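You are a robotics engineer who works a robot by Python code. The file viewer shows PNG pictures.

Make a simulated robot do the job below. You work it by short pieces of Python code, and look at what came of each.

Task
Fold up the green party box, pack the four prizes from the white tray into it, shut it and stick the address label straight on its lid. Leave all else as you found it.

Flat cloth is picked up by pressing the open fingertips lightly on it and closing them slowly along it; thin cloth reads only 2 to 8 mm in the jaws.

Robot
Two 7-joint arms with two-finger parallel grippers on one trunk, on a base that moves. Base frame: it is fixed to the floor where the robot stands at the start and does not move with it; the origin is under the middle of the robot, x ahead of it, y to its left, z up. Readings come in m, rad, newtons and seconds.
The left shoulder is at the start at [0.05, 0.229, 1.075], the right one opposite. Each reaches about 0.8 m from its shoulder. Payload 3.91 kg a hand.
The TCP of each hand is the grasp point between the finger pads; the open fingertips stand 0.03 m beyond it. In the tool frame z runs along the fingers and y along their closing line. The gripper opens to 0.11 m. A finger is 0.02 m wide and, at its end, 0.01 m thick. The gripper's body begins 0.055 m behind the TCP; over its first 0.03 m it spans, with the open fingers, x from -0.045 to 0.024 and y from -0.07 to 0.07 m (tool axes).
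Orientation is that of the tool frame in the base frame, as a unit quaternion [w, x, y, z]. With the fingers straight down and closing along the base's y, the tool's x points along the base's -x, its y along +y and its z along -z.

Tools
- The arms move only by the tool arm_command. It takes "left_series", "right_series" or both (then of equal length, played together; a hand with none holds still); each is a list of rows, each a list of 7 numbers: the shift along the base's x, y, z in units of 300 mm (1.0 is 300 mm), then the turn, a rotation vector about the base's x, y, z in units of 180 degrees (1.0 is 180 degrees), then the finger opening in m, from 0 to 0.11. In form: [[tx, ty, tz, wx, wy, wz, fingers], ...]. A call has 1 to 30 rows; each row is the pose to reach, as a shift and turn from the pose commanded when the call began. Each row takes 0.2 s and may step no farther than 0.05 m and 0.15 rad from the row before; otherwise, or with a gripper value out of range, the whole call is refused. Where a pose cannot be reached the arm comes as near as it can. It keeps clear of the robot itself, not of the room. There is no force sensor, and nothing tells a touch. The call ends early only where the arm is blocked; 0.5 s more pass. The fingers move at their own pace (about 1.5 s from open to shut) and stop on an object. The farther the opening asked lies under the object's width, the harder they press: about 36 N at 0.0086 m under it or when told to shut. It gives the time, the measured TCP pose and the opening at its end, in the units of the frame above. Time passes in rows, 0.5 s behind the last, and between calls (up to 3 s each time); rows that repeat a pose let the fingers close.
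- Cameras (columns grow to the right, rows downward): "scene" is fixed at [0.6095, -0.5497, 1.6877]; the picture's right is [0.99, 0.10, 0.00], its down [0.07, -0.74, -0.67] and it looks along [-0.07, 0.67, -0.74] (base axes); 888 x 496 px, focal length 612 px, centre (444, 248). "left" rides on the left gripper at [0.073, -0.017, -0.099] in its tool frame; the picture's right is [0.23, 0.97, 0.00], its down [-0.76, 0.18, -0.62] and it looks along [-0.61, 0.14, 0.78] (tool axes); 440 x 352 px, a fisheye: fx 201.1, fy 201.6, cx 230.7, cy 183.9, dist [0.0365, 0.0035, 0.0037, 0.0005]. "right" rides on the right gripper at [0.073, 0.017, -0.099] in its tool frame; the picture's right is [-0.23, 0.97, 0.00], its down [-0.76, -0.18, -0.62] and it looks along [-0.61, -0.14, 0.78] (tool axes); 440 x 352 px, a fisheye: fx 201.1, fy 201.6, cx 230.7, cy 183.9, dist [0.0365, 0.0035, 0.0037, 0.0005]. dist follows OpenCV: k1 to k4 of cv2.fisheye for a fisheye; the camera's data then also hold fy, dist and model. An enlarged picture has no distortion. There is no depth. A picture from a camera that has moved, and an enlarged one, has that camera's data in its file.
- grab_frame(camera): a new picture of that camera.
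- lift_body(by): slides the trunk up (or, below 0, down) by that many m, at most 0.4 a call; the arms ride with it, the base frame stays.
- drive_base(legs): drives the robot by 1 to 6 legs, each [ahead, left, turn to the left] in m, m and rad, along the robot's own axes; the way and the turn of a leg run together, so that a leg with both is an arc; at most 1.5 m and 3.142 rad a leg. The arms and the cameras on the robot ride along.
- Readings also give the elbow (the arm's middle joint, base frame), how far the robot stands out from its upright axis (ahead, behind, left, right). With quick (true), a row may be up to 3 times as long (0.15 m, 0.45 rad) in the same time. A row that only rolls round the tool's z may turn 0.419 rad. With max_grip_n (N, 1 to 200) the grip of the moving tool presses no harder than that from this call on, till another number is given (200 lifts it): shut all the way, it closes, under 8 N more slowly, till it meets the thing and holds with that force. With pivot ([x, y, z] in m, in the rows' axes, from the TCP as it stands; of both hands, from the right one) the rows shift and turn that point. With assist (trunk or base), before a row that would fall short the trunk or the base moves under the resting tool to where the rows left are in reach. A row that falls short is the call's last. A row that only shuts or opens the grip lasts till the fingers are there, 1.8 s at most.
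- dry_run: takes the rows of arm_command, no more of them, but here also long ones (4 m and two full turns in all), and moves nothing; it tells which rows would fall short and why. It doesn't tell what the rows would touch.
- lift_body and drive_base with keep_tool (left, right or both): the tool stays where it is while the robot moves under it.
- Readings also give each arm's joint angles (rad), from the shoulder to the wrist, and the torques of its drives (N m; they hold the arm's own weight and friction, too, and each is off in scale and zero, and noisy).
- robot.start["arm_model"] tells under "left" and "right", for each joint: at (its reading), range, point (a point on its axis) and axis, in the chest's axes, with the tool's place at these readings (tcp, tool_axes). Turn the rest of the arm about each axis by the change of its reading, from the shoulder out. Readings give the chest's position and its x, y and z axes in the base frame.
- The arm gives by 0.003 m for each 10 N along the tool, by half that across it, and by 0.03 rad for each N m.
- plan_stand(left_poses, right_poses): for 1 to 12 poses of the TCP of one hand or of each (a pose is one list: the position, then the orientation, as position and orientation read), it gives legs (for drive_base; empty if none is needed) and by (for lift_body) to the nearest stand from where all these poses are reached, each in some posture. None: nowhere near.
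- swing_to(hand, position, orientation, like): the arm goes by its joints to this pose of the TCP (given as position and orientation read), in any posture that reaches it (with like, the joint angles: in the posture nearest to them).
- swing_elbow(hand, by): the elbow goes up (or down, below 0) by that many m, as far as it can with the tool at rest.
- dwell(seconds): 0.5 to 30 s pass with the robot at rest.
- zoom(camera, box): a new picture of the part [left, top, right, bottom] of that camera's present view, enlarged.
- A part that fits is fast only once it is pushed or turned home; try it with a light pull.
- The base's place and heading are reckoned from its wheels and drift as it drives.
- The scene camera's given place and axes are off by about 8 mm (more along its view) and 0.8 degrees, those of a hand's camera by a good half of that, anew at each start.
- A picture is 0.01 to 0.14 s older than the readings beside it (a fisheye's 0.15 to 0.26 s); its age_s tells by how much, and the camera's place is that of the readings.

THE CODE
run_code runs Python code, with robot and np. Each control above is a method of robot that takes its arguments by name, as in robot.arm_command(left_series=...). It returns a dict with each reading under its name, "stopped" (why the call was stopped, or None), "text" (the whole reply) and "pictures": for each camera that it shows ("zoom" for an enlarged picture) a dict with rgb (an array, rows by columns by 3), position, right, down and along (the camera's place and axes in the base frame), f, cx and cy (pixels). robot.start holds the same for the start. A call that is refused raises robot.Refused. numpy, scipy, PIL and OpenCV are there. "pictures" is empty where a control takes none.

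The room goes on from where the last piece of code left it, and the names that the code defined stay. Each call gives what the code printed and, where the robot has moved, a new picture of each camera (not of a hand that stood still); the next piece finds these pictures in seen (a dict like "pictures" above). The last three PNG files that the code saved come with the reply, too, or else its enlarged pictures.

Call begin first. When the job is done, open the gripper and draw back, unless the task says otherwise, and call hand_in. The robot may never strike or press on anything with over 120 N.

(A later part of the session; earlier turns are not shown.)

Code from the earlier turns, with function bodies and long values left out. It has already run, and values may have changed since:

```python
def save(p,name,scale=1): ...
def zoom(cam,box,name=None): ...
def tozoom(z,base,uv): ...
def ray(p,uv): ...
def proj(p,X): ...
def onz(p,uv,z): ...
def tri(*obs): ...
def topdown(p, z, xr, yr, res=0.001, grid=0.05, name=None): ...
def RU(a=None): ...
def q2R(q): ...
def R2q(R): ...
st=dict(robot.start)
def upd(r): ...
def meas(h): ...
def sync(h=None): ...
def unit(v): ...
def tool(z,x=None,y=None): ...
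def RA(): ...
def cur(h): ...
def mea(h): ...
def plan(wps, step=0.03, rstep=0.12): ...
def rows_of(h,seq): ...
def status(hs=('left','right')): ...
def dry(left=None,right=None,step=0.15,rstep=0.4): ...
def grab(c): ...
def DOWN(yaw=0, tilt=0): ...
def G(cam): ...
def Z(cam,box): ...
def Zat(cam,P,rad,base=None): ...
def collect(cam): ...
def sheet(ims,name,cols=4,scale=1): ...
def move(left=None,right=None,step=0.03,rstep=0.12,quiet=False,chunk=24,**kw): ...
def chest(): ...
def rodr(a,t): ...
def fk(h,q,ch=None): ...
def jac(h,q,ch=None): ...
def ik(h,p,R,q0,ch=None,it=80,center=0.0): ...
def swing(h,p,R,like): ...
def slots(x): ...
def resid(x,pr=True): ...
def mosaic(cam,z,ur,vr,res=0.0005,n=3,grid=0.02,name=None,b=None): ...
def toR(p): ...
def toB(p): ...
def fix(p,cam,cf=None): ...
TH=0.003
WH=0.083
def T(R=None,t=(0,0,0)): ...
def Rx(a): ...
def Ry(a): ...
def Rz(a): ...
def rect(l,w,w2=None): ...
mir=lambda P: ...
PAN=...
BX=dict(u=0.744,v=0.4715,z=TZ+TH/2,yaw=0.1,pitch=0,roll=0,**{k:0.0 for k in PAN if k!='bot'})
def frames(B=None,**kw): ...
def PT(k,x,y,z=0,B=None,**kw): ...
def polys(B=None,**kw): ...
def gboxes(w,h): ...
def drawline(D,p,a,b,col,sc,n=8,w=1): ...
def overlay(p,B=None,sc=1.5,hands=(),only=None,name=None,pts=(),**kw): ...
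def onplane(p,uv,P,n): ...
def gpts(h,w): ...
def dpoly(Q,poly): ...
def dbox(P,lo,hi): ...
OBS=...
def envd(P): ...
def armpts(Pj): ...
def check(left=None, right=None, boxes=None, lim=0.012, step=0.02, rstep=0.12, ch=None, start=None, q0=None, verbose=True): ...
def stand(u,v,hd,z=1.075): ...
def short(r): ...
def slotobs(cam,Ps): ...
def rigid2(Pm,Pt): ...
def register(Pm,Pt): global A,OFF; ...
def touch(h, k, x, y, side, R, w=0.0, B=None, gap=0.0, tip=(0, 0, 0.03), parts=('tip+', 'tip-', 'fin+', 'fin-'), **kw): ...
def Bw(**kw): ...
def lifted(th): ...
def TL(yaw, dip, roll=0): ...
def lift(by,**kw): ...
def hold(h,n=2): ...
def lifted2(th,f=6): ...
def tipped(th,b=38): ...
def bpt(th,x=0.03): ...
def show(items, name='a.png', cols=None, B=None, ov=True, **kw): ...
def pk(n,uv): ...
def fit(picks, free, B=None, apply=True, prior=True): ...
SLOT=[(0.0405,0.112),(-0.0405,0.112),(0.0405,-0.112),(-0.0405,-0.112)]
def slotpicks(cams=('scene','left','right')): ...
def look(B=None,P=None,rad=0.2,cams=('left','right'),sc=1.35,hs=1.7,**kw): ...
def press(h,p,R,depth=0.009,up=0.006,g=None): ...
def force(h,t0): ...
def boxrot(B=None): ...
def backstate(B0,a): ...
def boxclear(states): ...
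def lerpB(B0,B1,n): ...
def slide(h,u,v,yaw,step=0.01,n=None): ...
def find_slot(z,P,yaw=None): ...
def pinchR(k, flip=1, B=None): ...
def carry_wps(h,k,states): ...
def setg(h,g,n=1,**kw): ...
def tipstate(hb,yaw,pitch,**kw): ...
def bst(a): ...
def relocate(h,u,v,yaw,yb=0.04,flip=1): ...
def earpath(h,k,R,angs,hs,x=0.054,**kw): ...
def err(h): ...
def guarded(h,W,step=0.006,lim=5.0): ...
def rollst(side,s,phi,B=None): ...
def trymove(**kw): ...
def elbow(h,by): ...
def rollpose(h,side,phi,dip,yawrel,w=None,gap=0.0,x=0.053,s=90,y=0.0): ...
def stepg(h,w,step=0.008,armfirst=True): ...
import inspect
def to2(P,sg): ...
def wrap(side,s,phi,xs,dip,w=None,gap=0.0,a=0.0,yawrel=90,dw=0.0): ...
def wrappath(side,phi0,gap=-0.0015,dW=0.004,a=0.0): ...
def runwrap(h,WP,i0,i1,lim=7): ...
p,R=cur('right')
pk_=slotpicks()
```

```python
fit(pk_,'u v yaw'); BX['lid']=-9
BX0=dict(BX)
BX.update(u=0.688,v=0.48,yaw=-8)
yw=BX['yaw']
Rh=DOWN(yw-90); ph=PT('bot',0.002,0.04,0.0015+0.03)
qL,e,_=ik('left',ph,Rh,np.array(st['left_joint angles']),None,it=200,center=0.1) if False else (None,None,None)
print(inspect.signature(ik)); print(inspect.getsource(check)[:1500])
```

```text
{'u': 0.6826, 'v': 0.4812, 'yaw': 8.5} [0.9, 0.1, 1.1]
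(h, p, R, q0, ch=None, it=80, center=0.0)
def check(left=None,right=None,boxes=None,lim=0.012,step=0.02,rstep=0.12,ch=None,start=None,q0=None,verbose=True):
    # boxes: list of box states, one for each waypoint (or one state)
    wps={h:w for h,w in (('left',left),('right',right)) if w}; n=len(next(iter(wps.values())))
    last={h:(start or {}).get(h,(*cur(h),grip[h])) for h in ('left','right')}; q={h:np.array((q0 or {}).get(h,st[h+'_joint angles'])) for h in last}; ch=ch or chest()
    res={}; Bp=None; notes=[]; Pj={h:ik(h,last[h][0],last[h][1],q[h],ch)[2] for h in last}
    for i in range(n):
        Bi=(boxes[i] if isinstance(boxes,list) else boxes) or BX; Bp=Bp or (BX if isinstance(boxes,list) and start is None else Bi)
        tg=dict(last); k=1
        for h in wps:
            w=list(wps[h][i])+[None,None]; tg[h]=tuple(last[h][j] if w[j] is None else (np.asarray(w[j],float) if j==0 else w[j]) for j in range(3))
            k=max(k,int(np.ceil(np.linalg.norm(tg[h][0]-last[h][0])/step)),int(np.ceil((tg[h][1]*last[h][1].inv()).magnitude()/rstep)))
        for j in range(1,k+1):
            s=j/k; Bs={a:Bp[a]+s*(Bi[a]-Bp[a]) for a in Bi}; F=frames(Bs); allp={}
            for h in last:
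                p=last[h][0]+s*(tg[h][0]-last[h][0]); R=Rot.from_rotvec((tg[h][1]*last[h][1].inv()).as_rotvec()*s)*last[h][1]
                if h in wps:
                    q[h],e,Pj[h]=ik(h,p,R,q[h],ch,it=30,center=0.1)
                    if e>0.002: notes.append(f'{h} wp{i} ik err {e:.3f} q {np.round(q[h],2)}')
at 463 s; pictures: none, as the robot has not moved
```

```python
def plan_ears(side,verbose=True,yF=(78,97),yB=(100,85),dip=41):
    h='left' if side=='L' else 'right'; sg=1 if side=='L' else -1; roll=180 if side=='L' else 0; yw=BX['yaw']
    angs=[0,15,30,45,60,75,90,105,118,130]; hs=np.interp(angs,[0,130],[0.017,0.028]); out={}
    for k,(y0,y1) in (('F'+side,yF),('B'+side,yB)):
        W=[];Bs=[]
        for a_,h_ in zip(angs,hs):
            R=TL(yw-sg*(y0+(y1-y0)*a_/130),dip,roll); kw={k:a_}
            if k[0]=='B': kw['F'+side]=91
            W.append((earpath(h,k,R,[a_],[h_],**{q:v for q,v in kw.items() if q!=k})[0][0],R,0.0)); Bs.append(Bw(**kw))
        out[k]=(W,Bs)
    return out
EP=plan_ears('R')
S0={'left':(ph,Rh,0.10)}
for k,(W,Bs) in EP.items():
    print(k); S=dict(S0,right=W[0]); check(right=W,boxes=Bs,start=S)
    r=dry(right=[(W[0][0]+[0,0,0.1],W[0][1])]+W[::3])
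```

```text
FR
R.tip+-FR -0@2; L.tip+-bot -0@0; L.tip--bot -0@0; R.fin+-FR 1@0; R.tip--FR 2@0; R.fin--FR 5@0; L.car+-B 7@0; L.car+-lid 8@0; R.tip--SR 9@0; L.fin+-B 9@0; L.body-lid 11@0; L.body-B 11@0
right end q [ 0.51  0.75 -1.11  2.19  0.85 -0.83  1.48]
right hand would fall short: row 4, 5, 6, 7 (row 4: joint 4 at its end (1 is at the shoulder); short by 0.016 m and 0.314 rad; another posture of the arm reaches the last pose; with assist the robot looks for a place from which the rows are in reach)
BR
L.tip+-bot -0@0; L.tip--bot -0@0; R.tip+-BR -0@8; R.fin+-BR 1@0; R.tip--BR 2@0; R.fin--BR 5@0; L.car+-B 7@0; L.car+-lid 8@0; R.tip--SR 8@0; L.fin+-B 9@0; R.tip--table 10@0; L.body-lid 11@0; L.body-B 11@0
right end q [ 0.54  0.76 -1.09  2.13  0.74 -0.81  1.68]
every row is in reach
at 463 s; pictures: scene
```

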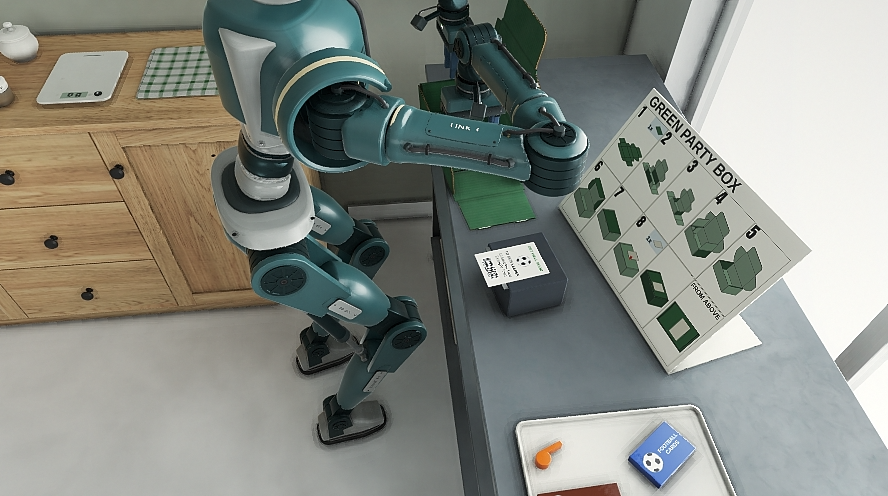

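```python
BX.update(BX0)
def wallgrip(side,a=0.0,z=0.07):
    sg=1 if side=='L' else -1
    return PT('bot',a,sg*0.115,z),TL(BX['yaw']-sg*90,90,180 if side=='L' else 0)
def carry(h,u,v,yaw,lift_=0.0007,step=0.008):
    sts=lerpB(BX,Bw(u=u,v=v,yaw=yaw),2+int(abs(yaw-BX['yaw'])/5))[1:]; boxclear(sts)
    W=[(p+[0,0,lift_],R) for p,R in carry_wps(h,'bot',sts)]; W.append((W[-1][0]-[0,0,lift_+0.0005],W[-1][1]))
    return W,sts
# right hand a little farther from the lid's dust flap
move(right=[(np.array([0.63,0.22,0.96]),None)],quiet=True)
pg,Rg=wallgrip('L')
move(left=[(pg+[0,0,0.06],Rg,0.035),(pg,Rg)],step=0.012); setg('left',0.0,1)
W,sts=carry('left',0.688,0.48,-8)
check(left=W,boxes=sts); dry(left=W)
```

```text
left pos [0.6658 0.5954 0.8522] err mm [0.1 0.5 0.7] rot err [ 0.1 -0.2 -0.1] w 0.0351 q [ 0.98  0.82 -1.18  1.95  1.18 -1.66  0.91] elb [0.43 0.79 1.02]
left pos [0.6658 0.5953 0.8523] err mm [0.2 0.3 0.8] rot err [ 0.1 -0.2 -0.2] w 0.0088 q [ 0.98  0.82 -1.18  1.95  1.18 -1.66  0.91] elb [0.43 0.79 1.02]
{'disp': (0.079, 'IR', 3), 'cab': (0.308, 'FL', 0), 'wall': (0.353, 'DL', 0), 'stand': (0.074, 'IR', 0), 'standbase': (0.074, 'IR', 0)}
Traceback (most recent call last):
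  File "code118", line 14, in <module>
    check(left=W,boxes=sts); dry(left=W)
    ~~~~~^^^^^^^^^^^^^^^^^^
  File "code25", line 40, in check
    Bi=(boxes[i] if isinstance(boxes,list) else boxes) or BX; Bp=Bp or (BX if isinstance(boxes,list) and start is None else Bi)
        ~~~~~^^^
IndexError: list index out of range
at 467 s; pictures: scene, right, left
```

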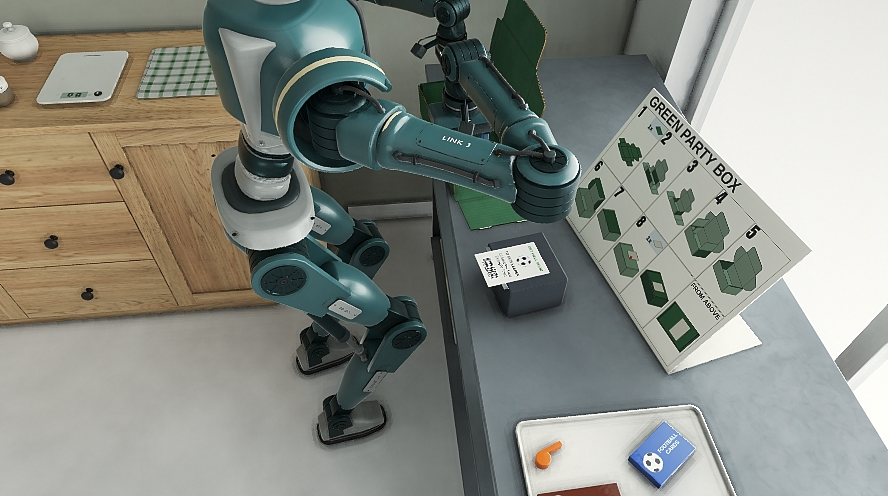

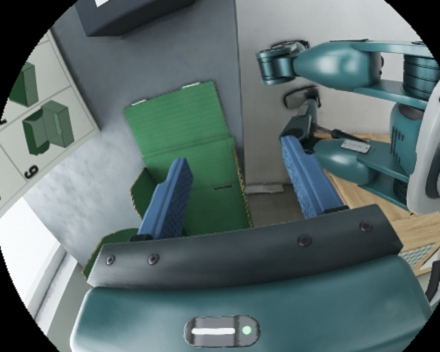

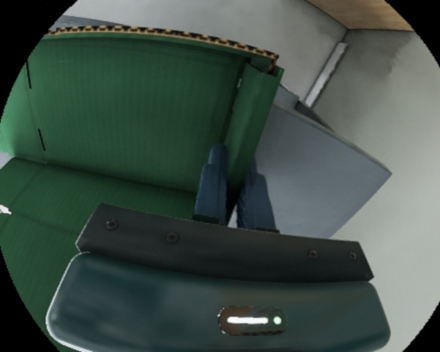

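```python
check(left=W,boxes=sts+sts[-1:]); r=dry(left=W)
assert 'every row' in r['text']
move(left=W,step=0.008,rstep=0.06); BX.update(sts[-1]); setg('left',0.035,1)
p,R=cur('left'); move(left=[(p+[0,0,0.07],R)],step=0.02); hold('left',1)
pk_=slotpicks(); fit(pk_,'u v yaw')
look(rad=0.17)
```

```text
L.tip+-SL -1@1; L.tip--IL -1@2; L.fin+-TL -1@0; L.fin--TL -1@0; L.tip+-FL -1@4; L.tip--FL -1@4; L.fin+-FL -1@4; L.fin--FL -1@4; L.fin--IL -1@1; L.fin+-SL -1@2; L.tip+-BL -1@1; L.tip--BL -1@1; L.fin+-BL -1@3; L.fin--BL -1@3; L.tip--SL 2@0; L.fin--SL 2@0; L.fin+-IL 2@4; L.tip+-IL 2@2
left end q [ 1.29  0.76 -1.52  1.78  1.34 -1.47  0.61]
every row is in reach
left pos [0.7024 0.5959 0.852 ] err mm [-1.6  2.   1. ] rot err [-0.2 -0.2 -0.2] w 0.0086 q [ 1.05  0.73 -1.21  1.78  1.2  -1.64  0.56] elb [0.46 0.77 1.03]
left pos [0.7025 0.5942 0.8492] err mm [-1.5  0.3 -1.8] rot err [-0.  -0.2 -0.3] w 0.0348 q [ 1.04  0.73 -1.21  1.78  1.19 -1.64  0.55] elb [0.46 0.77 1.02]
left pos [0.7006 0.5943 0.9215] err mm [-3.4  0.4  0.5] rot err [-0.1 -0.3 -0.3] w 0.0348 q [ 1.15  0.73 -1.13  1.84  1.31 -1.78  0.59] elb [0.47 0.78 1.05]
left pos [0.7008 0.5944 0.9215] err mm [-3.2  0.5  0.5] rot err [-0.  -0.2 -0.3] w 0.0348 q [ 1.15  0.73 -1.13  1.84  1.31 -1.78  0.59] elb [0.47 0.78 1.05]
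left 2; left 3; right 3; {'u': 0.6883, 'v': 0.4804, 'yaw': -7.1} [1.2, 0.6, 2.4]
at 472 s; pictures: scene, left, a.png, b.png
```

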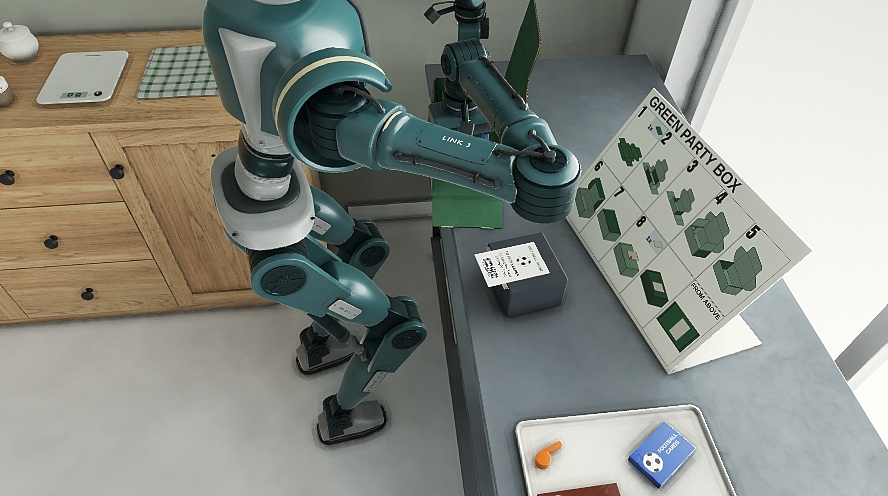

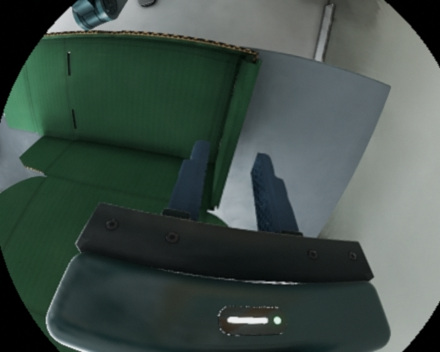

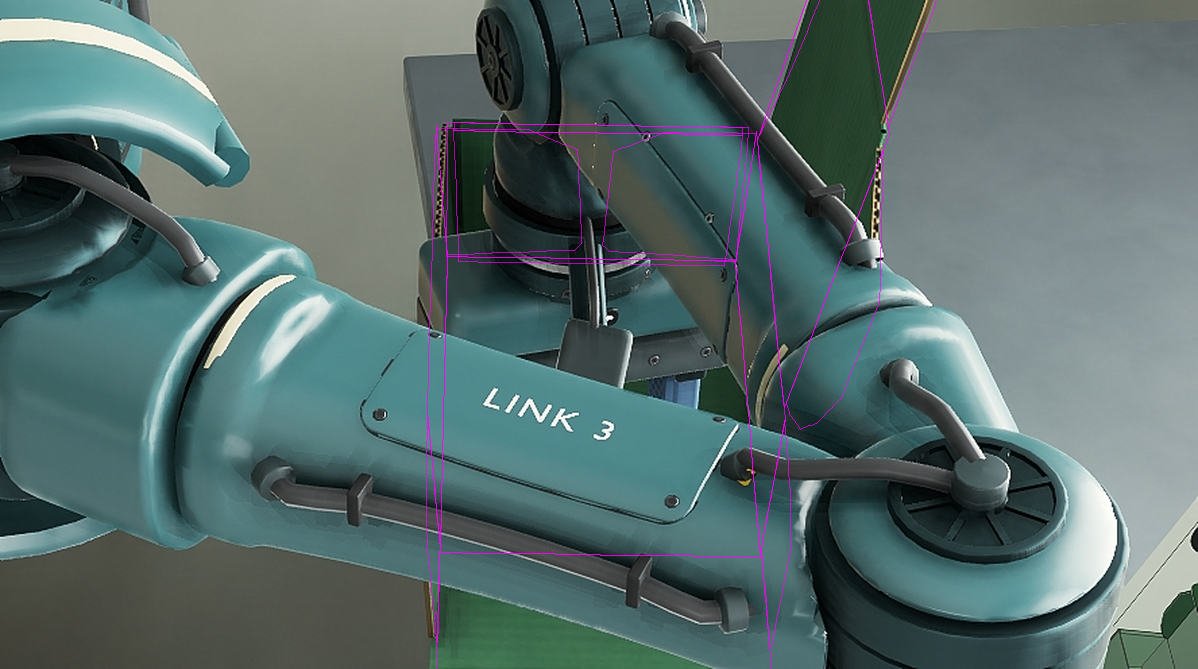

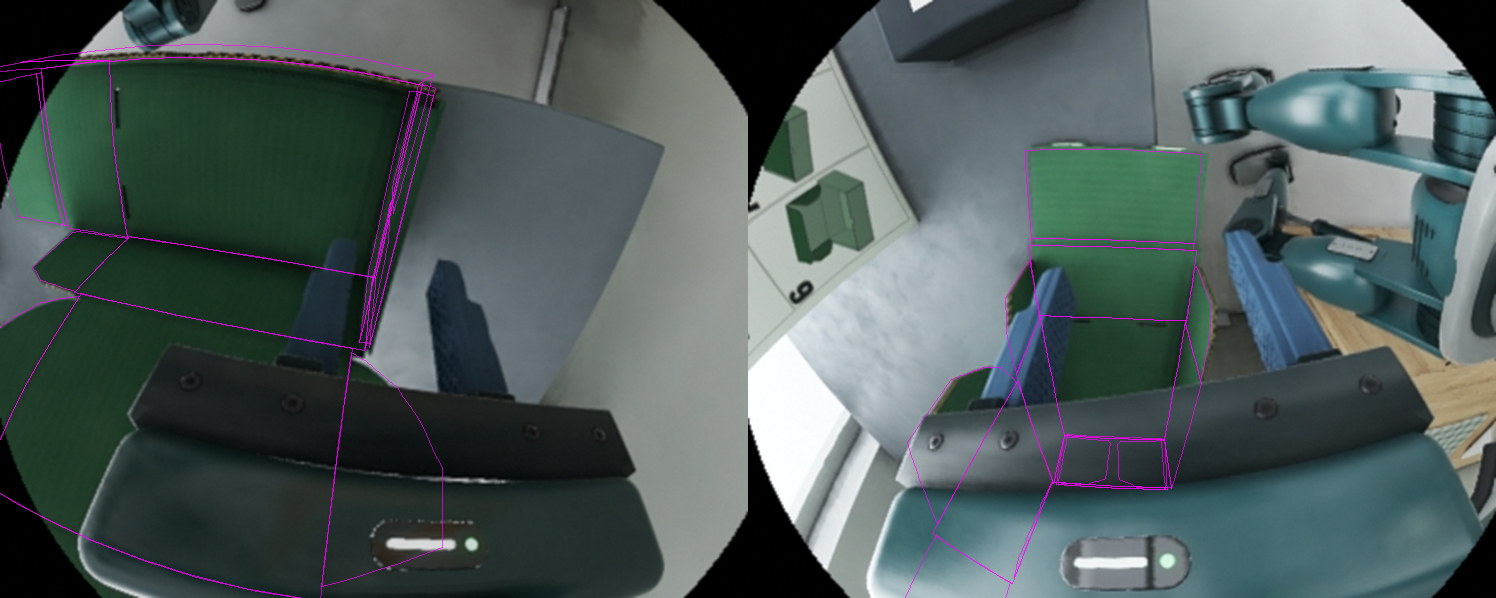

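```python
def drive(legs,**kw):
    r=robot.drive_base(legs=[[float(x) for x in l] for l in legs],**kw); upd(r); sync(); print(short(r)); return r
Ps=[PT('bot',*s,TH/2) for s in SLOT]
o0={c:dict(slotobs(c,Ps)) for c in ('left','right')}
drive([[-0.08,0,0]])
o1={c:dict(slotobs(c,Ps)) for c in ('left','right')}
print(o0,o1); status()
show([(Zat('scene',PT('IR',0.0,0),0.08),1.3)],'a.png',only=['SR','IR','FR','BR'])
show([(Zat('right',PT('SR',0.06,0),0.12),1.5),(Zat('left',PT('bot',0,0.02,0.04),0.17),1.5)],'b.png',only=['SR','IR','FR','BR','F','B','TL'])
```

```text
['trunk travel left (down, up): [-0.362, 0.141]', 'robot x, y, heading: [0.1809, 0.317, 0.487]', 'chest position: [0.181, 0.316, 1.1414]']
{'left': {2: array([0.716 , 0.3638]), 3: array([0.6345, 0.3751])}, 'right': {3: array([0.6322, 0.3737])}} {'left': {2: array([0.7142, 0.3631])}, 'right': {3: array([0.6324, 0.3734])}}
left pos [0.6226 0.573  0.9203] err mm [0. 0. 0.] rot err [0. 0. 0.] w 0.0348 q [ 1.15  0.73 -1.13  1.84  1.31 -1.78  0.59] elb [0.39 0.76 1.05]
right pos [0.5521 0.1981 0.9577] err mm [0. 0. 0.] rot err [0. 0. 0.] w 0.0699 q [ 1.57  0.89 -1.54  2.47  1.59 -1.59  0.13] elb [ 0.62 -0.09  1.14]
at 473 s; pictures: scene, right, left, a.png, b.png
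```

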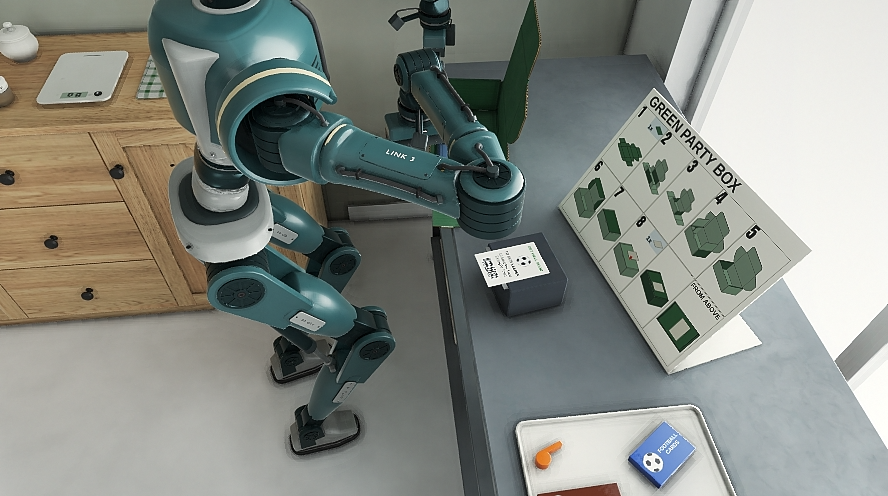

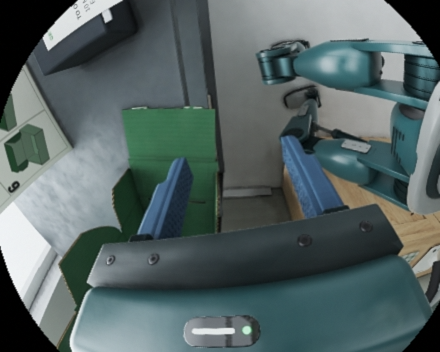

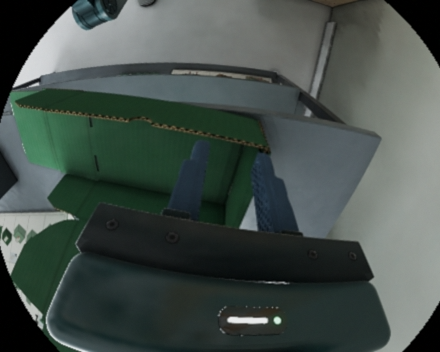

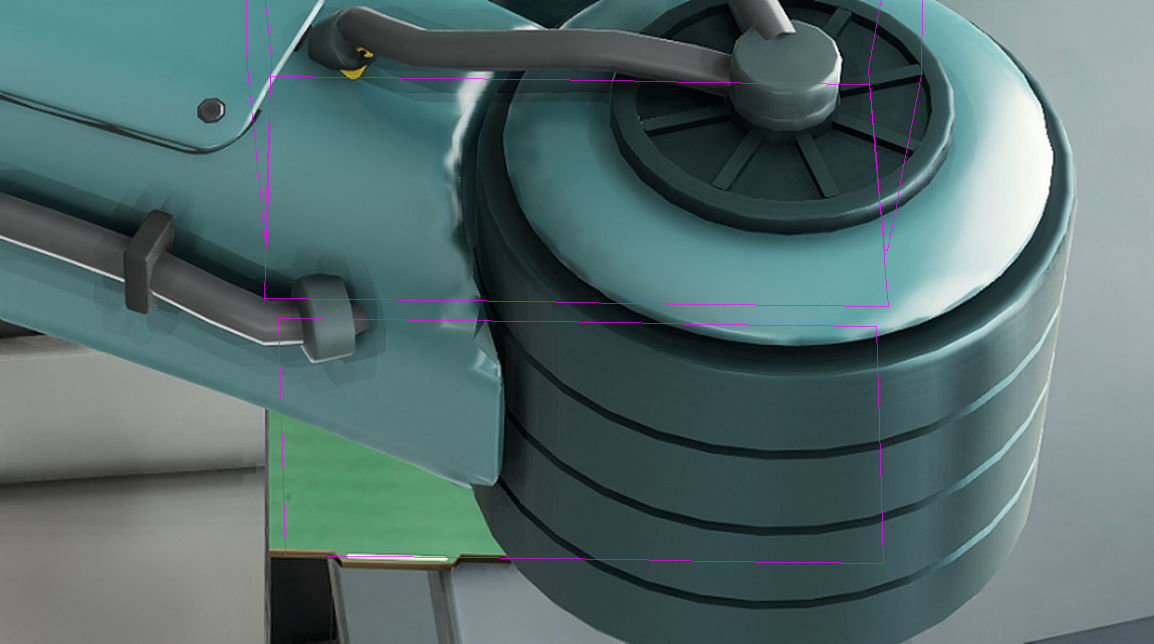

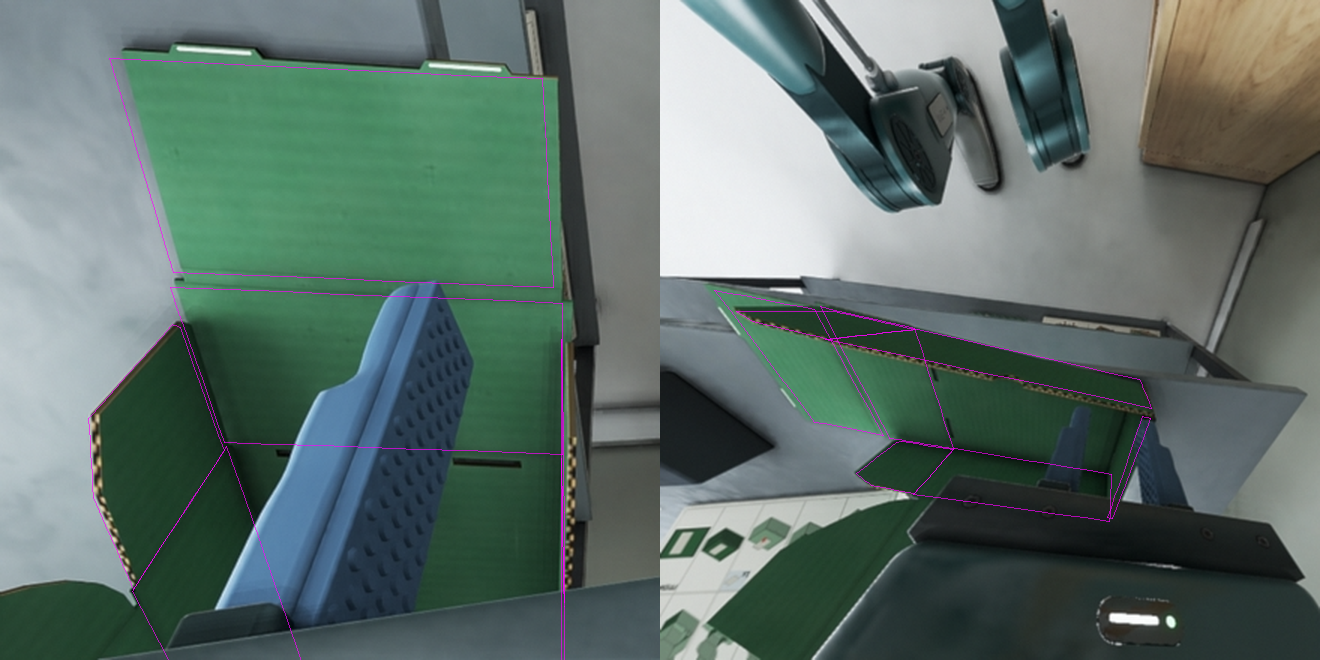

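```python
sF=1 if PT('IR',0.08,0.07)[0]<PT('IR',0.08,-0.07)[0] else -1
pks=[('b',(123,49),'IR',(0.0815,-sF*0.071)),('b',(558,77),'IR',(0.0815,sF*0.071)),('a',(270,553),'IR',(0.0815,sF*0.071)),('b',(1155,414),'F',(WH,PAN['FL'][1][1,3])),('b',(487,464),'bot',(*SLOT[3],TH/2)),('b',(92,416),'BR',(0.072,0.065))]
fit(pks+slotpicks(),'u v yaw F B')
yw=BX['yaw']; Rh=DOWN(yw-90); ph=PT('bot',0.002,0.04,0.0015+0.03)
Wl=[(ph+[-0.01,0,0.11],Rh,0.10),(ph+[0,0,0.06],Rh),(ph+[0,0,0.01],Rh)]
check(left=Wl); dry(left=Wl)
```

```text
left 2; right 3; {'u': 0.689, 'v': 0.4799, 'yaw': -8.1, 'F': 86.8, 'B': 86.1} [0.7, 0.9, 1.2, 3.3, 0.6, 0.6, 0.8, 1.1]
L.car+-lid 9@2; L.car+-B 9@2; L.tip+-bot 10@2; L.tip--bot 10@2; L.fin+-B 10@2
left end q [ 1.33  0.45 -1.63  1.42  1.38 -1.38 -0.99]
every row is in reach
at 473 s; pictures: scene, 933_zoom.png, 934_zoom.png, 935_zoom.png
```

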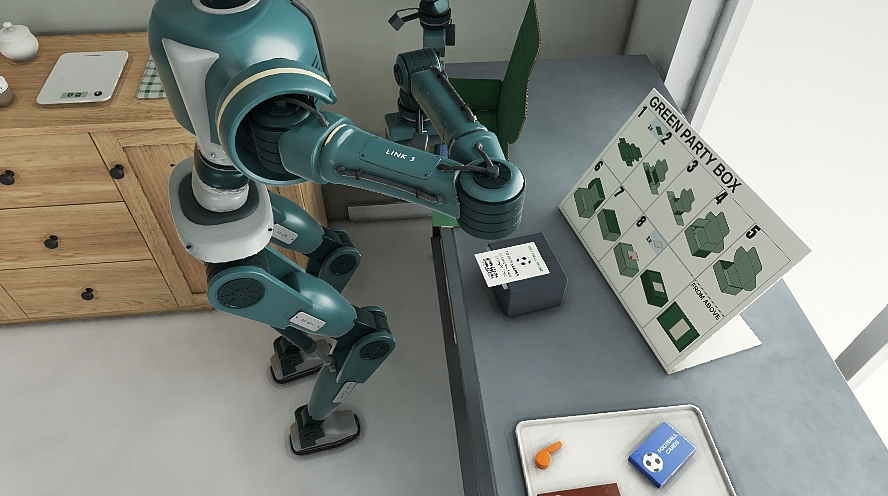

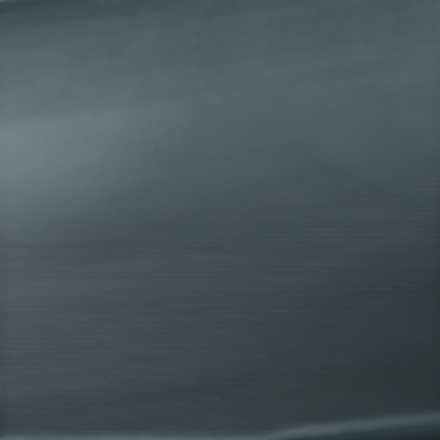

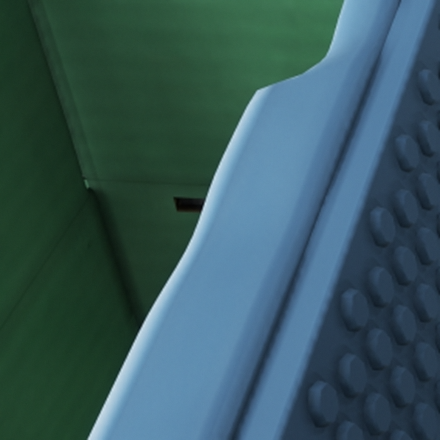

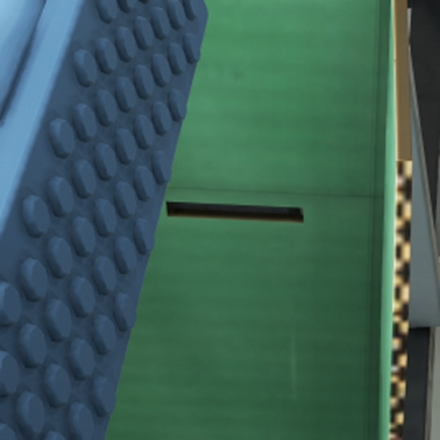

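```python
move(left=Wl[:1],step=0.025,rstep=0.14,quiet=True); move(left=Wl[1:],step=0.015)
press('left',ph,Rh,depth=0.011)
EP=plan_ears('R')
def earapp(k,W):
    p,R,g=W[0]; n=-frames()[k][:3,2]; f=R.apply([0,0,1])
    return [(p+0.015*n-0.05*f+[0,0,0.06],R,0.0),(p+0.015*n+[0,0,0.004],R,0.0)]
W,Bs=EP['FR']; pre=earapp('FR',W)
check(right=pre+W,boxes=[BX]*2+Bs); dry(right=pre+W)
```

```text
left pos [0.6976 0.518  0.8222] err mm [ 1.  -1.2 -0.8] rot err [0.3 0.2 0.3] w 0.1002 q [ 1.16  0.43 -1.36  1.42  1.2  -1.55 -1.03] elb [0.45 0.69 1.03]
left pos [0.6976 0.5182 0.8127] err mm [ 1.  -1.  10.7] rot err [ 0.2 -0.   0.3] w 0.1002 q [ 1.14  0.43 -1.37  1.4   1.18 -1.52 -1.04] elb [0.45 0.69 1.02]
force [-3.7  1.5 19.5]
R.tip+-FR -0@4; L.tip+-bot 0@0; L.tip--bot 0@0; R.fin+-FR 1@2; R.tip--FR 2@2; R.fin--FR 5@2; L.car+-B 8@0; R.tip--SR 9@2; L.fin+-B 9@0; L.car+-lid 10@0; L.body-B 11@0; L.car--F 11@0; L.body-lid 11@0
right wp0 ik err 0.007 q [ 1.17  1.16 -1.39  2.51  1.36 -1.04  1.04]
right wp0 ik err 0.016 q [ 1.11  1.17 -1.36  2.51  1.29 -0.99  1.16]
right wp1 ik err 0.016 q [ 0.3   0.97 -1.    2.51  0.42 -0.94  2.01]
right end q [ 0.56  0.63 -0.96  1.93  1.09 -0.9   1.21]
right hand would fall short: row 4, 5, 6, 7 (row 4: joint 4 at its end (1 is at the shoulder); short by 0.012 m and 0.314 rad; another posture of the arm reaches the last pose; with assist the robot looks for a place from which the rows are in reach)
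at 480 s; pictures: scene, left
```

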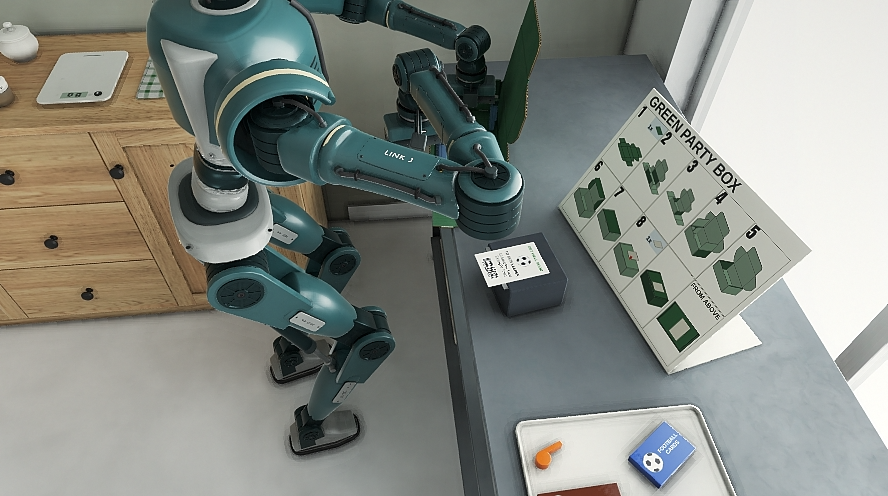

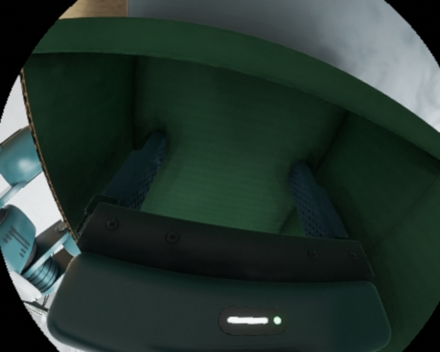

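```python
p,R,g=W[0]; n=-frames()['FR'][:3,2]
pre=[(np.array([0.555,0.27,0.86]),cur('right')[1],0.0),(p+0.025*n+[0,0,0.012],R,0.0),(p+0.012*n+[0,0,0.002],R,0.0)]
check(right=pre+W,boxes=[BX]*3+Bs); r=dry(right=pre+W)
if 'every row' in r['text']:
    move(right=pre,step=0.02,rstep=0.12); look(P=PT('FR',0.03,-0.04),rad=0.1,cams=('right',),hs=2,only=['FR','BR','F','SR'])
```

```text
R.tip+-FR -0@5; L.tip+-bot 0@0; L.tip--bot 0@0; R.fin+-FR 1@3; R.tip--FR 2@3; R.fin--FR 5@3; L.car+-B 8@0; R.tip--SR 9@3; L.fin+-B 9@0; L.car+-lid 10@0; L.body-B 11@0; L.car--F 11@0; L.body-lid 11@0
right end q [ 0.55  0.62 -0.95  1.93  1.09 -0.91  1.2 ]
every row is in reach
right pos [0.5542 0.3043 0.8185] err mm [-0.9 -0.7 -0.2] rot err [ 0.1 -0.2  0.1] w 0.0 q [ 0.44  0.9  -1.26  2.36  0.25 -0.8   2.13] elb [ 0.5  -0.13  0.96]
at 487 s; pictures: scene, right, a.png, b.png
```

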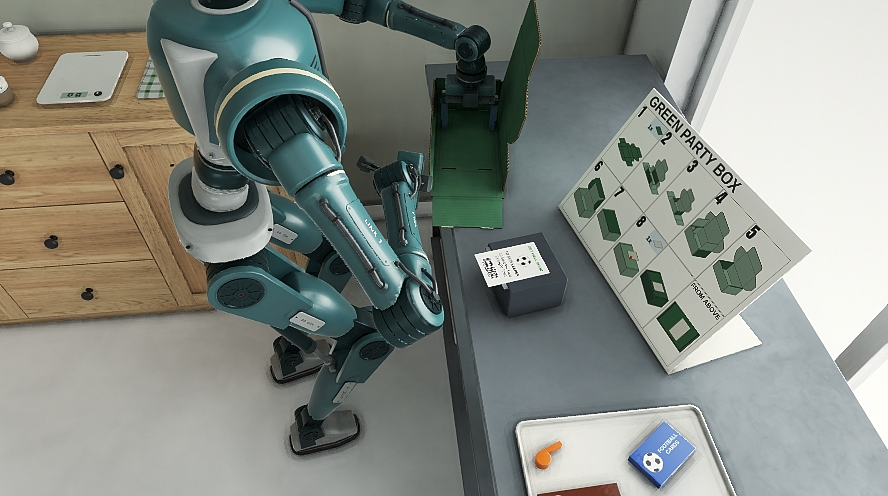

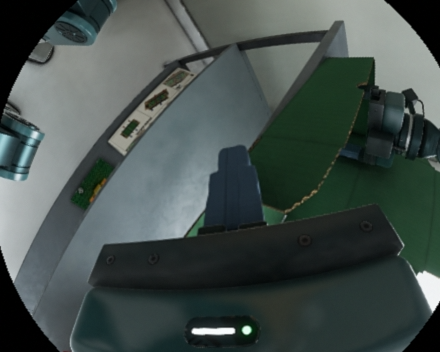

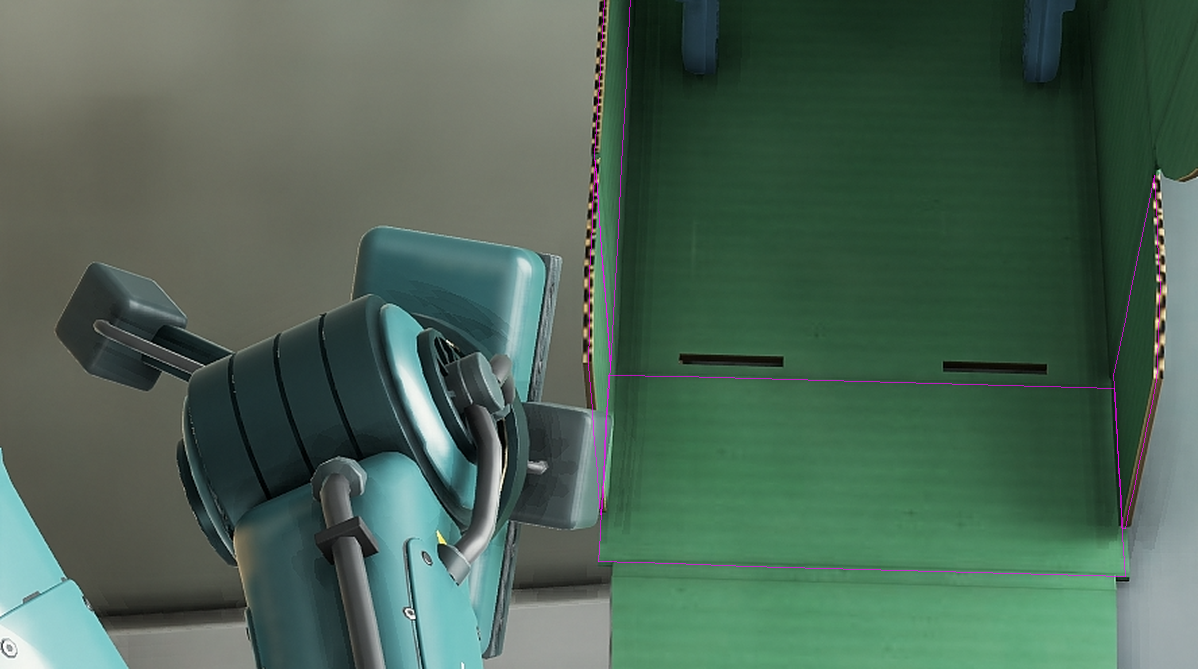

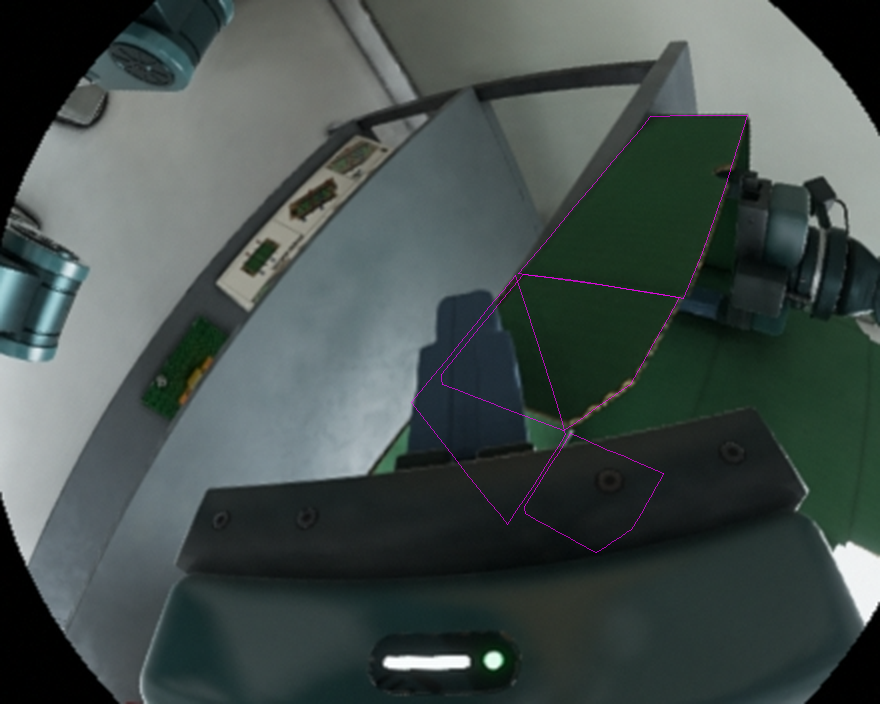

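```python
ok=guarded('right',W,step=0.008,lim=6)
status()
if ok:
    p,R=cur('right'); f=R.apply([0,0,1]); db_=frames()['bot'][:3,1]
    move(right=[(p-0.03*db_,R),(p-0.07*db_+[0,0,0.01],R)],step=0.012); hold('right',1)
    BX['FR']=91
look(P=PT('bot',0,-0.11,0.04),rad=0.1,cams=('right',),hs=2,only=['FR','BR','F','SR'])
```

```text
1.6 1.0 2.1 0.9 1.5 1.5 1.3 1.0 2.5 1.0 
left pos [0.6978 0.5182 0.8127] err mm [ 1.2 -1.1 10.7] rot err [ 0.2 -0.   0.3] w 0.1002 q [ 1.14  0.43 -1.37  1.4   1.18 -1.52 -1.05] elb [0.45 0.69 1.03]
right pos [0.6455 0.372  0.8318] err mm [-1.   0.2 -0.1] rot err [-0.2  0.1  0.1] w 0.0 q [ 0.97  0.74 -1.47  1.92  1.15 -0.59  1.43] elb [ 0.6  -0.06  1.01]
right pos [0.6356 0.3035 0.8417] err mm [-0.9  1.  -0.2] rot err [-0.  -0.1 -0.2] w 0.0 q [ 0.96  0.98 -1.49  2.08  1.26 -0.53  1.31] elb [ 0.57 -0.13  1.04]
right pos [0.6356 0.3037 0.8415] err mm [-1.   1.2 -0.4] rot err [-0.  -0.1 -0.2] w 0.0 q [ 0.96  0.97 -1.49  2.08  1.26 -0.53  1.31] elb [ 0.57 -0.13  1.03]
at 498 s; pictures: scene, right, a.png, b.png
```

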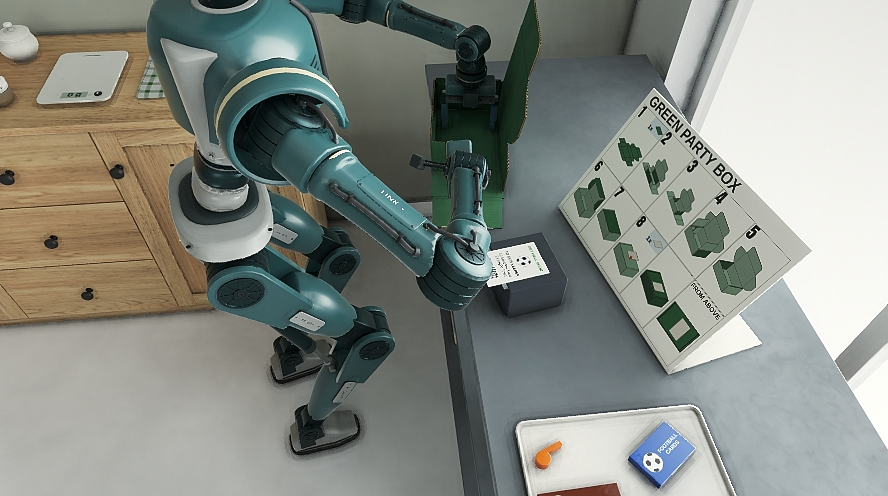

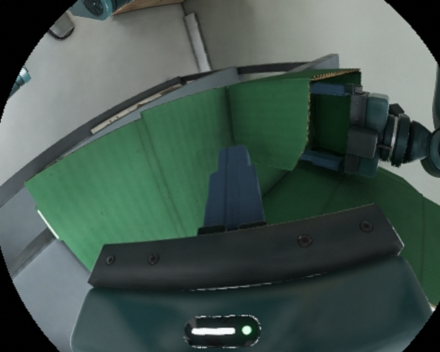

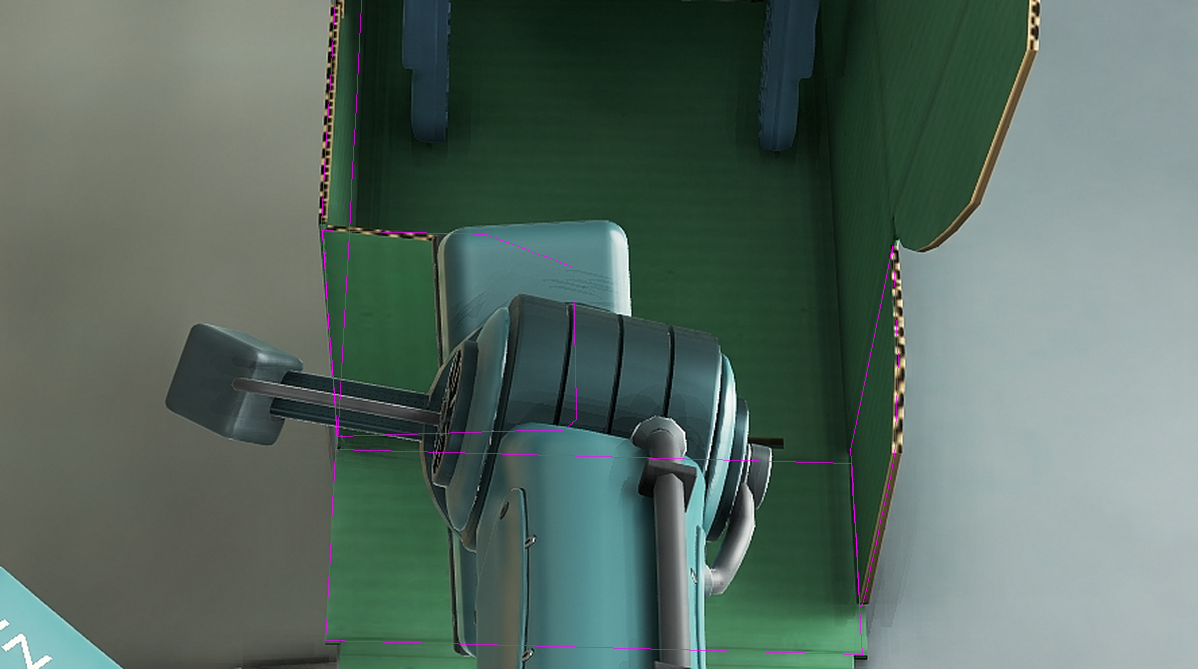

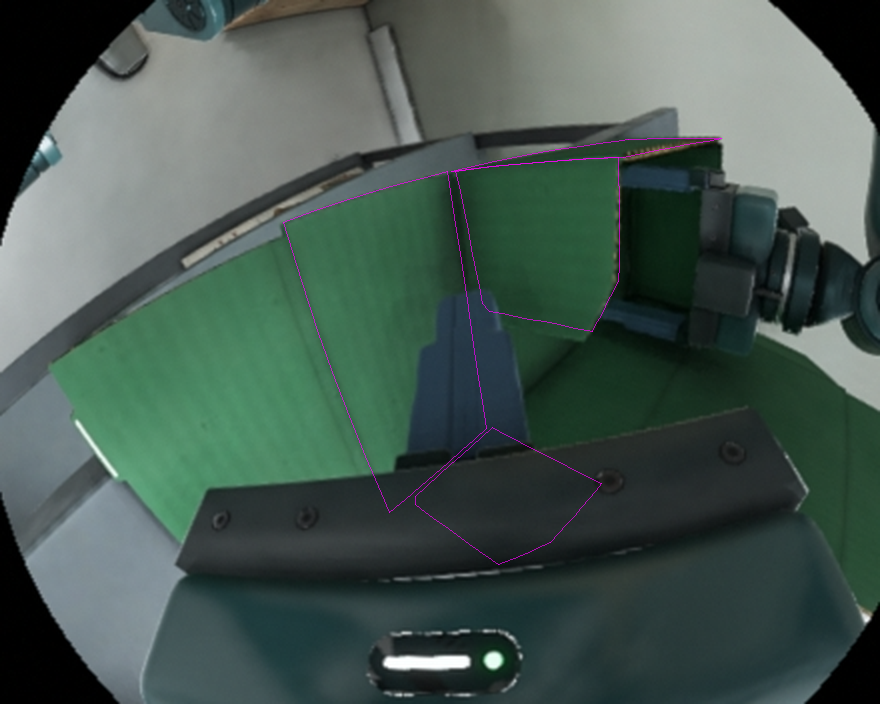

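```python
BX['FR']=89
EP=plan_ears('R'); W,Bs=EP['BR']; Bs=[dict(b,FR=89) for b in Bs]
p,R,g=W[0]; n=-frames()['BR'][:3,2]; db_=frames()['bot'][:3,1]; pc,Rc=cur('right')
pre=[(pc-0.055*db_+[0,0,0.01],Rc,0.0),(p+0.018*n-0.045*db_+[0,0,0.025],R,0.0),(p+0.014*n+[0,0,0.003],R,0.0)]
check(right=pre+W,boxes=[BX]*3+Bs,lim=0.025); r=dry(right=pre+W)
```

```text
R.tip+-BR -0@5; L.tip+-bot 0@0; L.tip--bot 0@0; R.fin+-BR 0@3; R.tip--BR 2@3; R.body-disp 3@1; R.fin--BR 4@3; L.car+-B 8@0; R.tip--SR 8@3; L.fin+-B 9@0; L.car+-lid 10@0; R.tip--table 10@3; L.body-B 11@0; L.car--F 11@0; L.body-lid 11@0; L.fin--F 12@0; R.body-DR 13@5; L.tip+-B 14@0; L.body-F 14@0; R.tip+-SR 15@3; L.fin+-bot 16@0; L.fin--bot 16@0; R.pod-DR 17@12; R.tip+-table 18@3; L.tip--F 18@0; R.tip--FR 19@10; R.tip+-FR 19@10; R.fin+-FR 20@10; R.fin--FR 20@11; R.tip--bot 21@10; R.tip--TR 21@4; R.body-IR 21@4; R.fin--SR 22@3; R.body-table 22@3; R.fin--TR 22@4; L.fin+-lid 23@0; R.fin--IR 23@4; R.fin--table 23@3
right end q [ 0.58  0.61 -0.93  1.85  0.97 -0.86  1.38]
every row is in reach
at 498 s; pictures: scene
```

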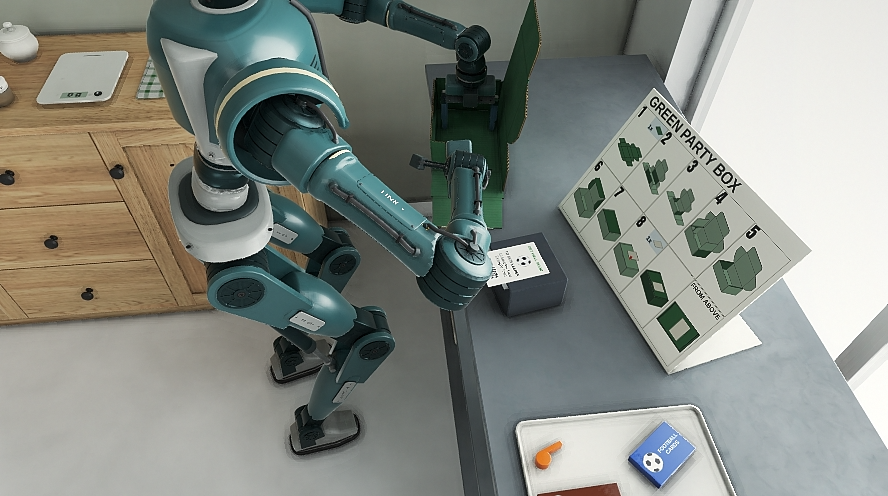

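```python
print(OBS['disp'])
pre=[(pc-0.05*db_+[0,0,0.03],Rc,0.0),(p+0.018*n-0.036*db_+[0,0,0.05],R,0.0),(p+0.018*n-0.01*db_+[0,0,0.02],R,0.0),(p+0.014*n+[0,0,0.003],R,0.0)]
res,_=check(right=pre+W,boxes=[BX]*4+Bs,lim=0.025)
mn=min([v[0] for k,v in res.items() if k[0]=='right' and (k[2] in('disp','stand','DR') or v[1]<4 and k[2]=='BR')]+[1]); print(mn)
if mn>0.009:
    move(right=pre,step=0.015)
    ok=guarded('right',W,step=0.008,lim=6); status()
    if ok:
        p,R=cur('right')
        move(right=[(p-0.03*db_,R),(p-0.07*db_+[-0.01,0,0.01],R)],step=0.012); hold('right',1)
        BX['BR']=89
    look(P=PT('bot',0,-0.11,0.04),rad=0.1,cams=('right',),hs=2,only=['FR','BR','F','SR'])
```

```text
([0.645, -0.04, 0.78], [0.8, 0.105, 0.856])
R.tip+-BR -0@6; L.tip+-bot 0@0; L.tip--bot 0@0; R.fin+-BR 0@4; R.tip--BR 2@4; R.fin--BR 4@4; L.car+-B 8@0; R.tip--SR 8@4; L.fin+-B 9@0; L.car+-lid 10@0; R.tip--table 10@4; L.body-B 11@0; L.car--F 11@0; L.body-lid 11@0; L.fin--F 12@0; R.body-DR 13@6; L.tip+-B 14@0; L.body-F 14@0; R.tip+-SR 15@4; L.fin+-bot 16@0; L.fin--bot 16@0; R.pod-DR 17@13; R.tip+-table 18@4; L.tip--F 18@0; R.tip--FR 19@11; R.tip+-FR 19@11; R.fin+-FR 20@11; R.fin--FR 20@12; R.tip--bot 21@11; R.tip--TR 21@5; R.body-IR 21@5; R.fin--SR 22@4; R.body-table 22@4; R.fin--TR 22@5; L.fin+-lid 23@0; R.fin--IR 23@5; R.fin--table 23@4; R.body-disp 24@2
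right end q [ 0.59  0.62 -0.94  1.85  0.97 -0.85  1.39]
0.01325659855743092
right pos [0.7687 0.2748 0.8212] err mm [-0.9  0.7  1.9] rot err [-0.   0.2  0.1] w 0.0 q [ 0.98  0.84 -1.35  1.51  1.94 -0.74  0.51] elb [ 0.59 -0.09  1.02]
1.4 1.8 2.3 2.1 2.5 1.6 2.1 1.4 0.7 1.5 
left pos [0.6979 0.5182 0.8127] err mm [ 1.3 -1.1 10.7] rot err [ 0.2 -0.   0.3] w 0.1002 q [ 1.14  0.43 -1.37  1.4   1.19 -1.52 -1.04] elb [0.45 0.69 1.02]
right pos [0.699 0.364 0.833] err mm [-1.4  0.1  0.5] rot err [-0.2  0.1  0.2] w 0.0 q [ 1.    0.74 -1.46  1.86  1.   -0.57  1.68] elb [ 0.6  -0.06  1.01]
right pos [0.682  0.2948 0.842 ] err mm [ 1.4  0.2 -0.5] rot err [-0.1 -0.1  0.2] w 0.0 q [ 0.99  0.98 -1.48  2.03  1.07 -0.51  1.6 ] elb [ 0.57 -0.13  1.04]
right pos [0.6821 0.2949 0.8419] err mm [ 1.6  0.3 -0.6] rot err [-0.1 -0.   0.3] w 0.0 q [ 0.99  0.98 -1.48  2.03  1.07 -0.51  1.6 ] elb [ 0.57 -0.13  1.04]
at 513 s; pictures: scene, right, a.png, b.png
```

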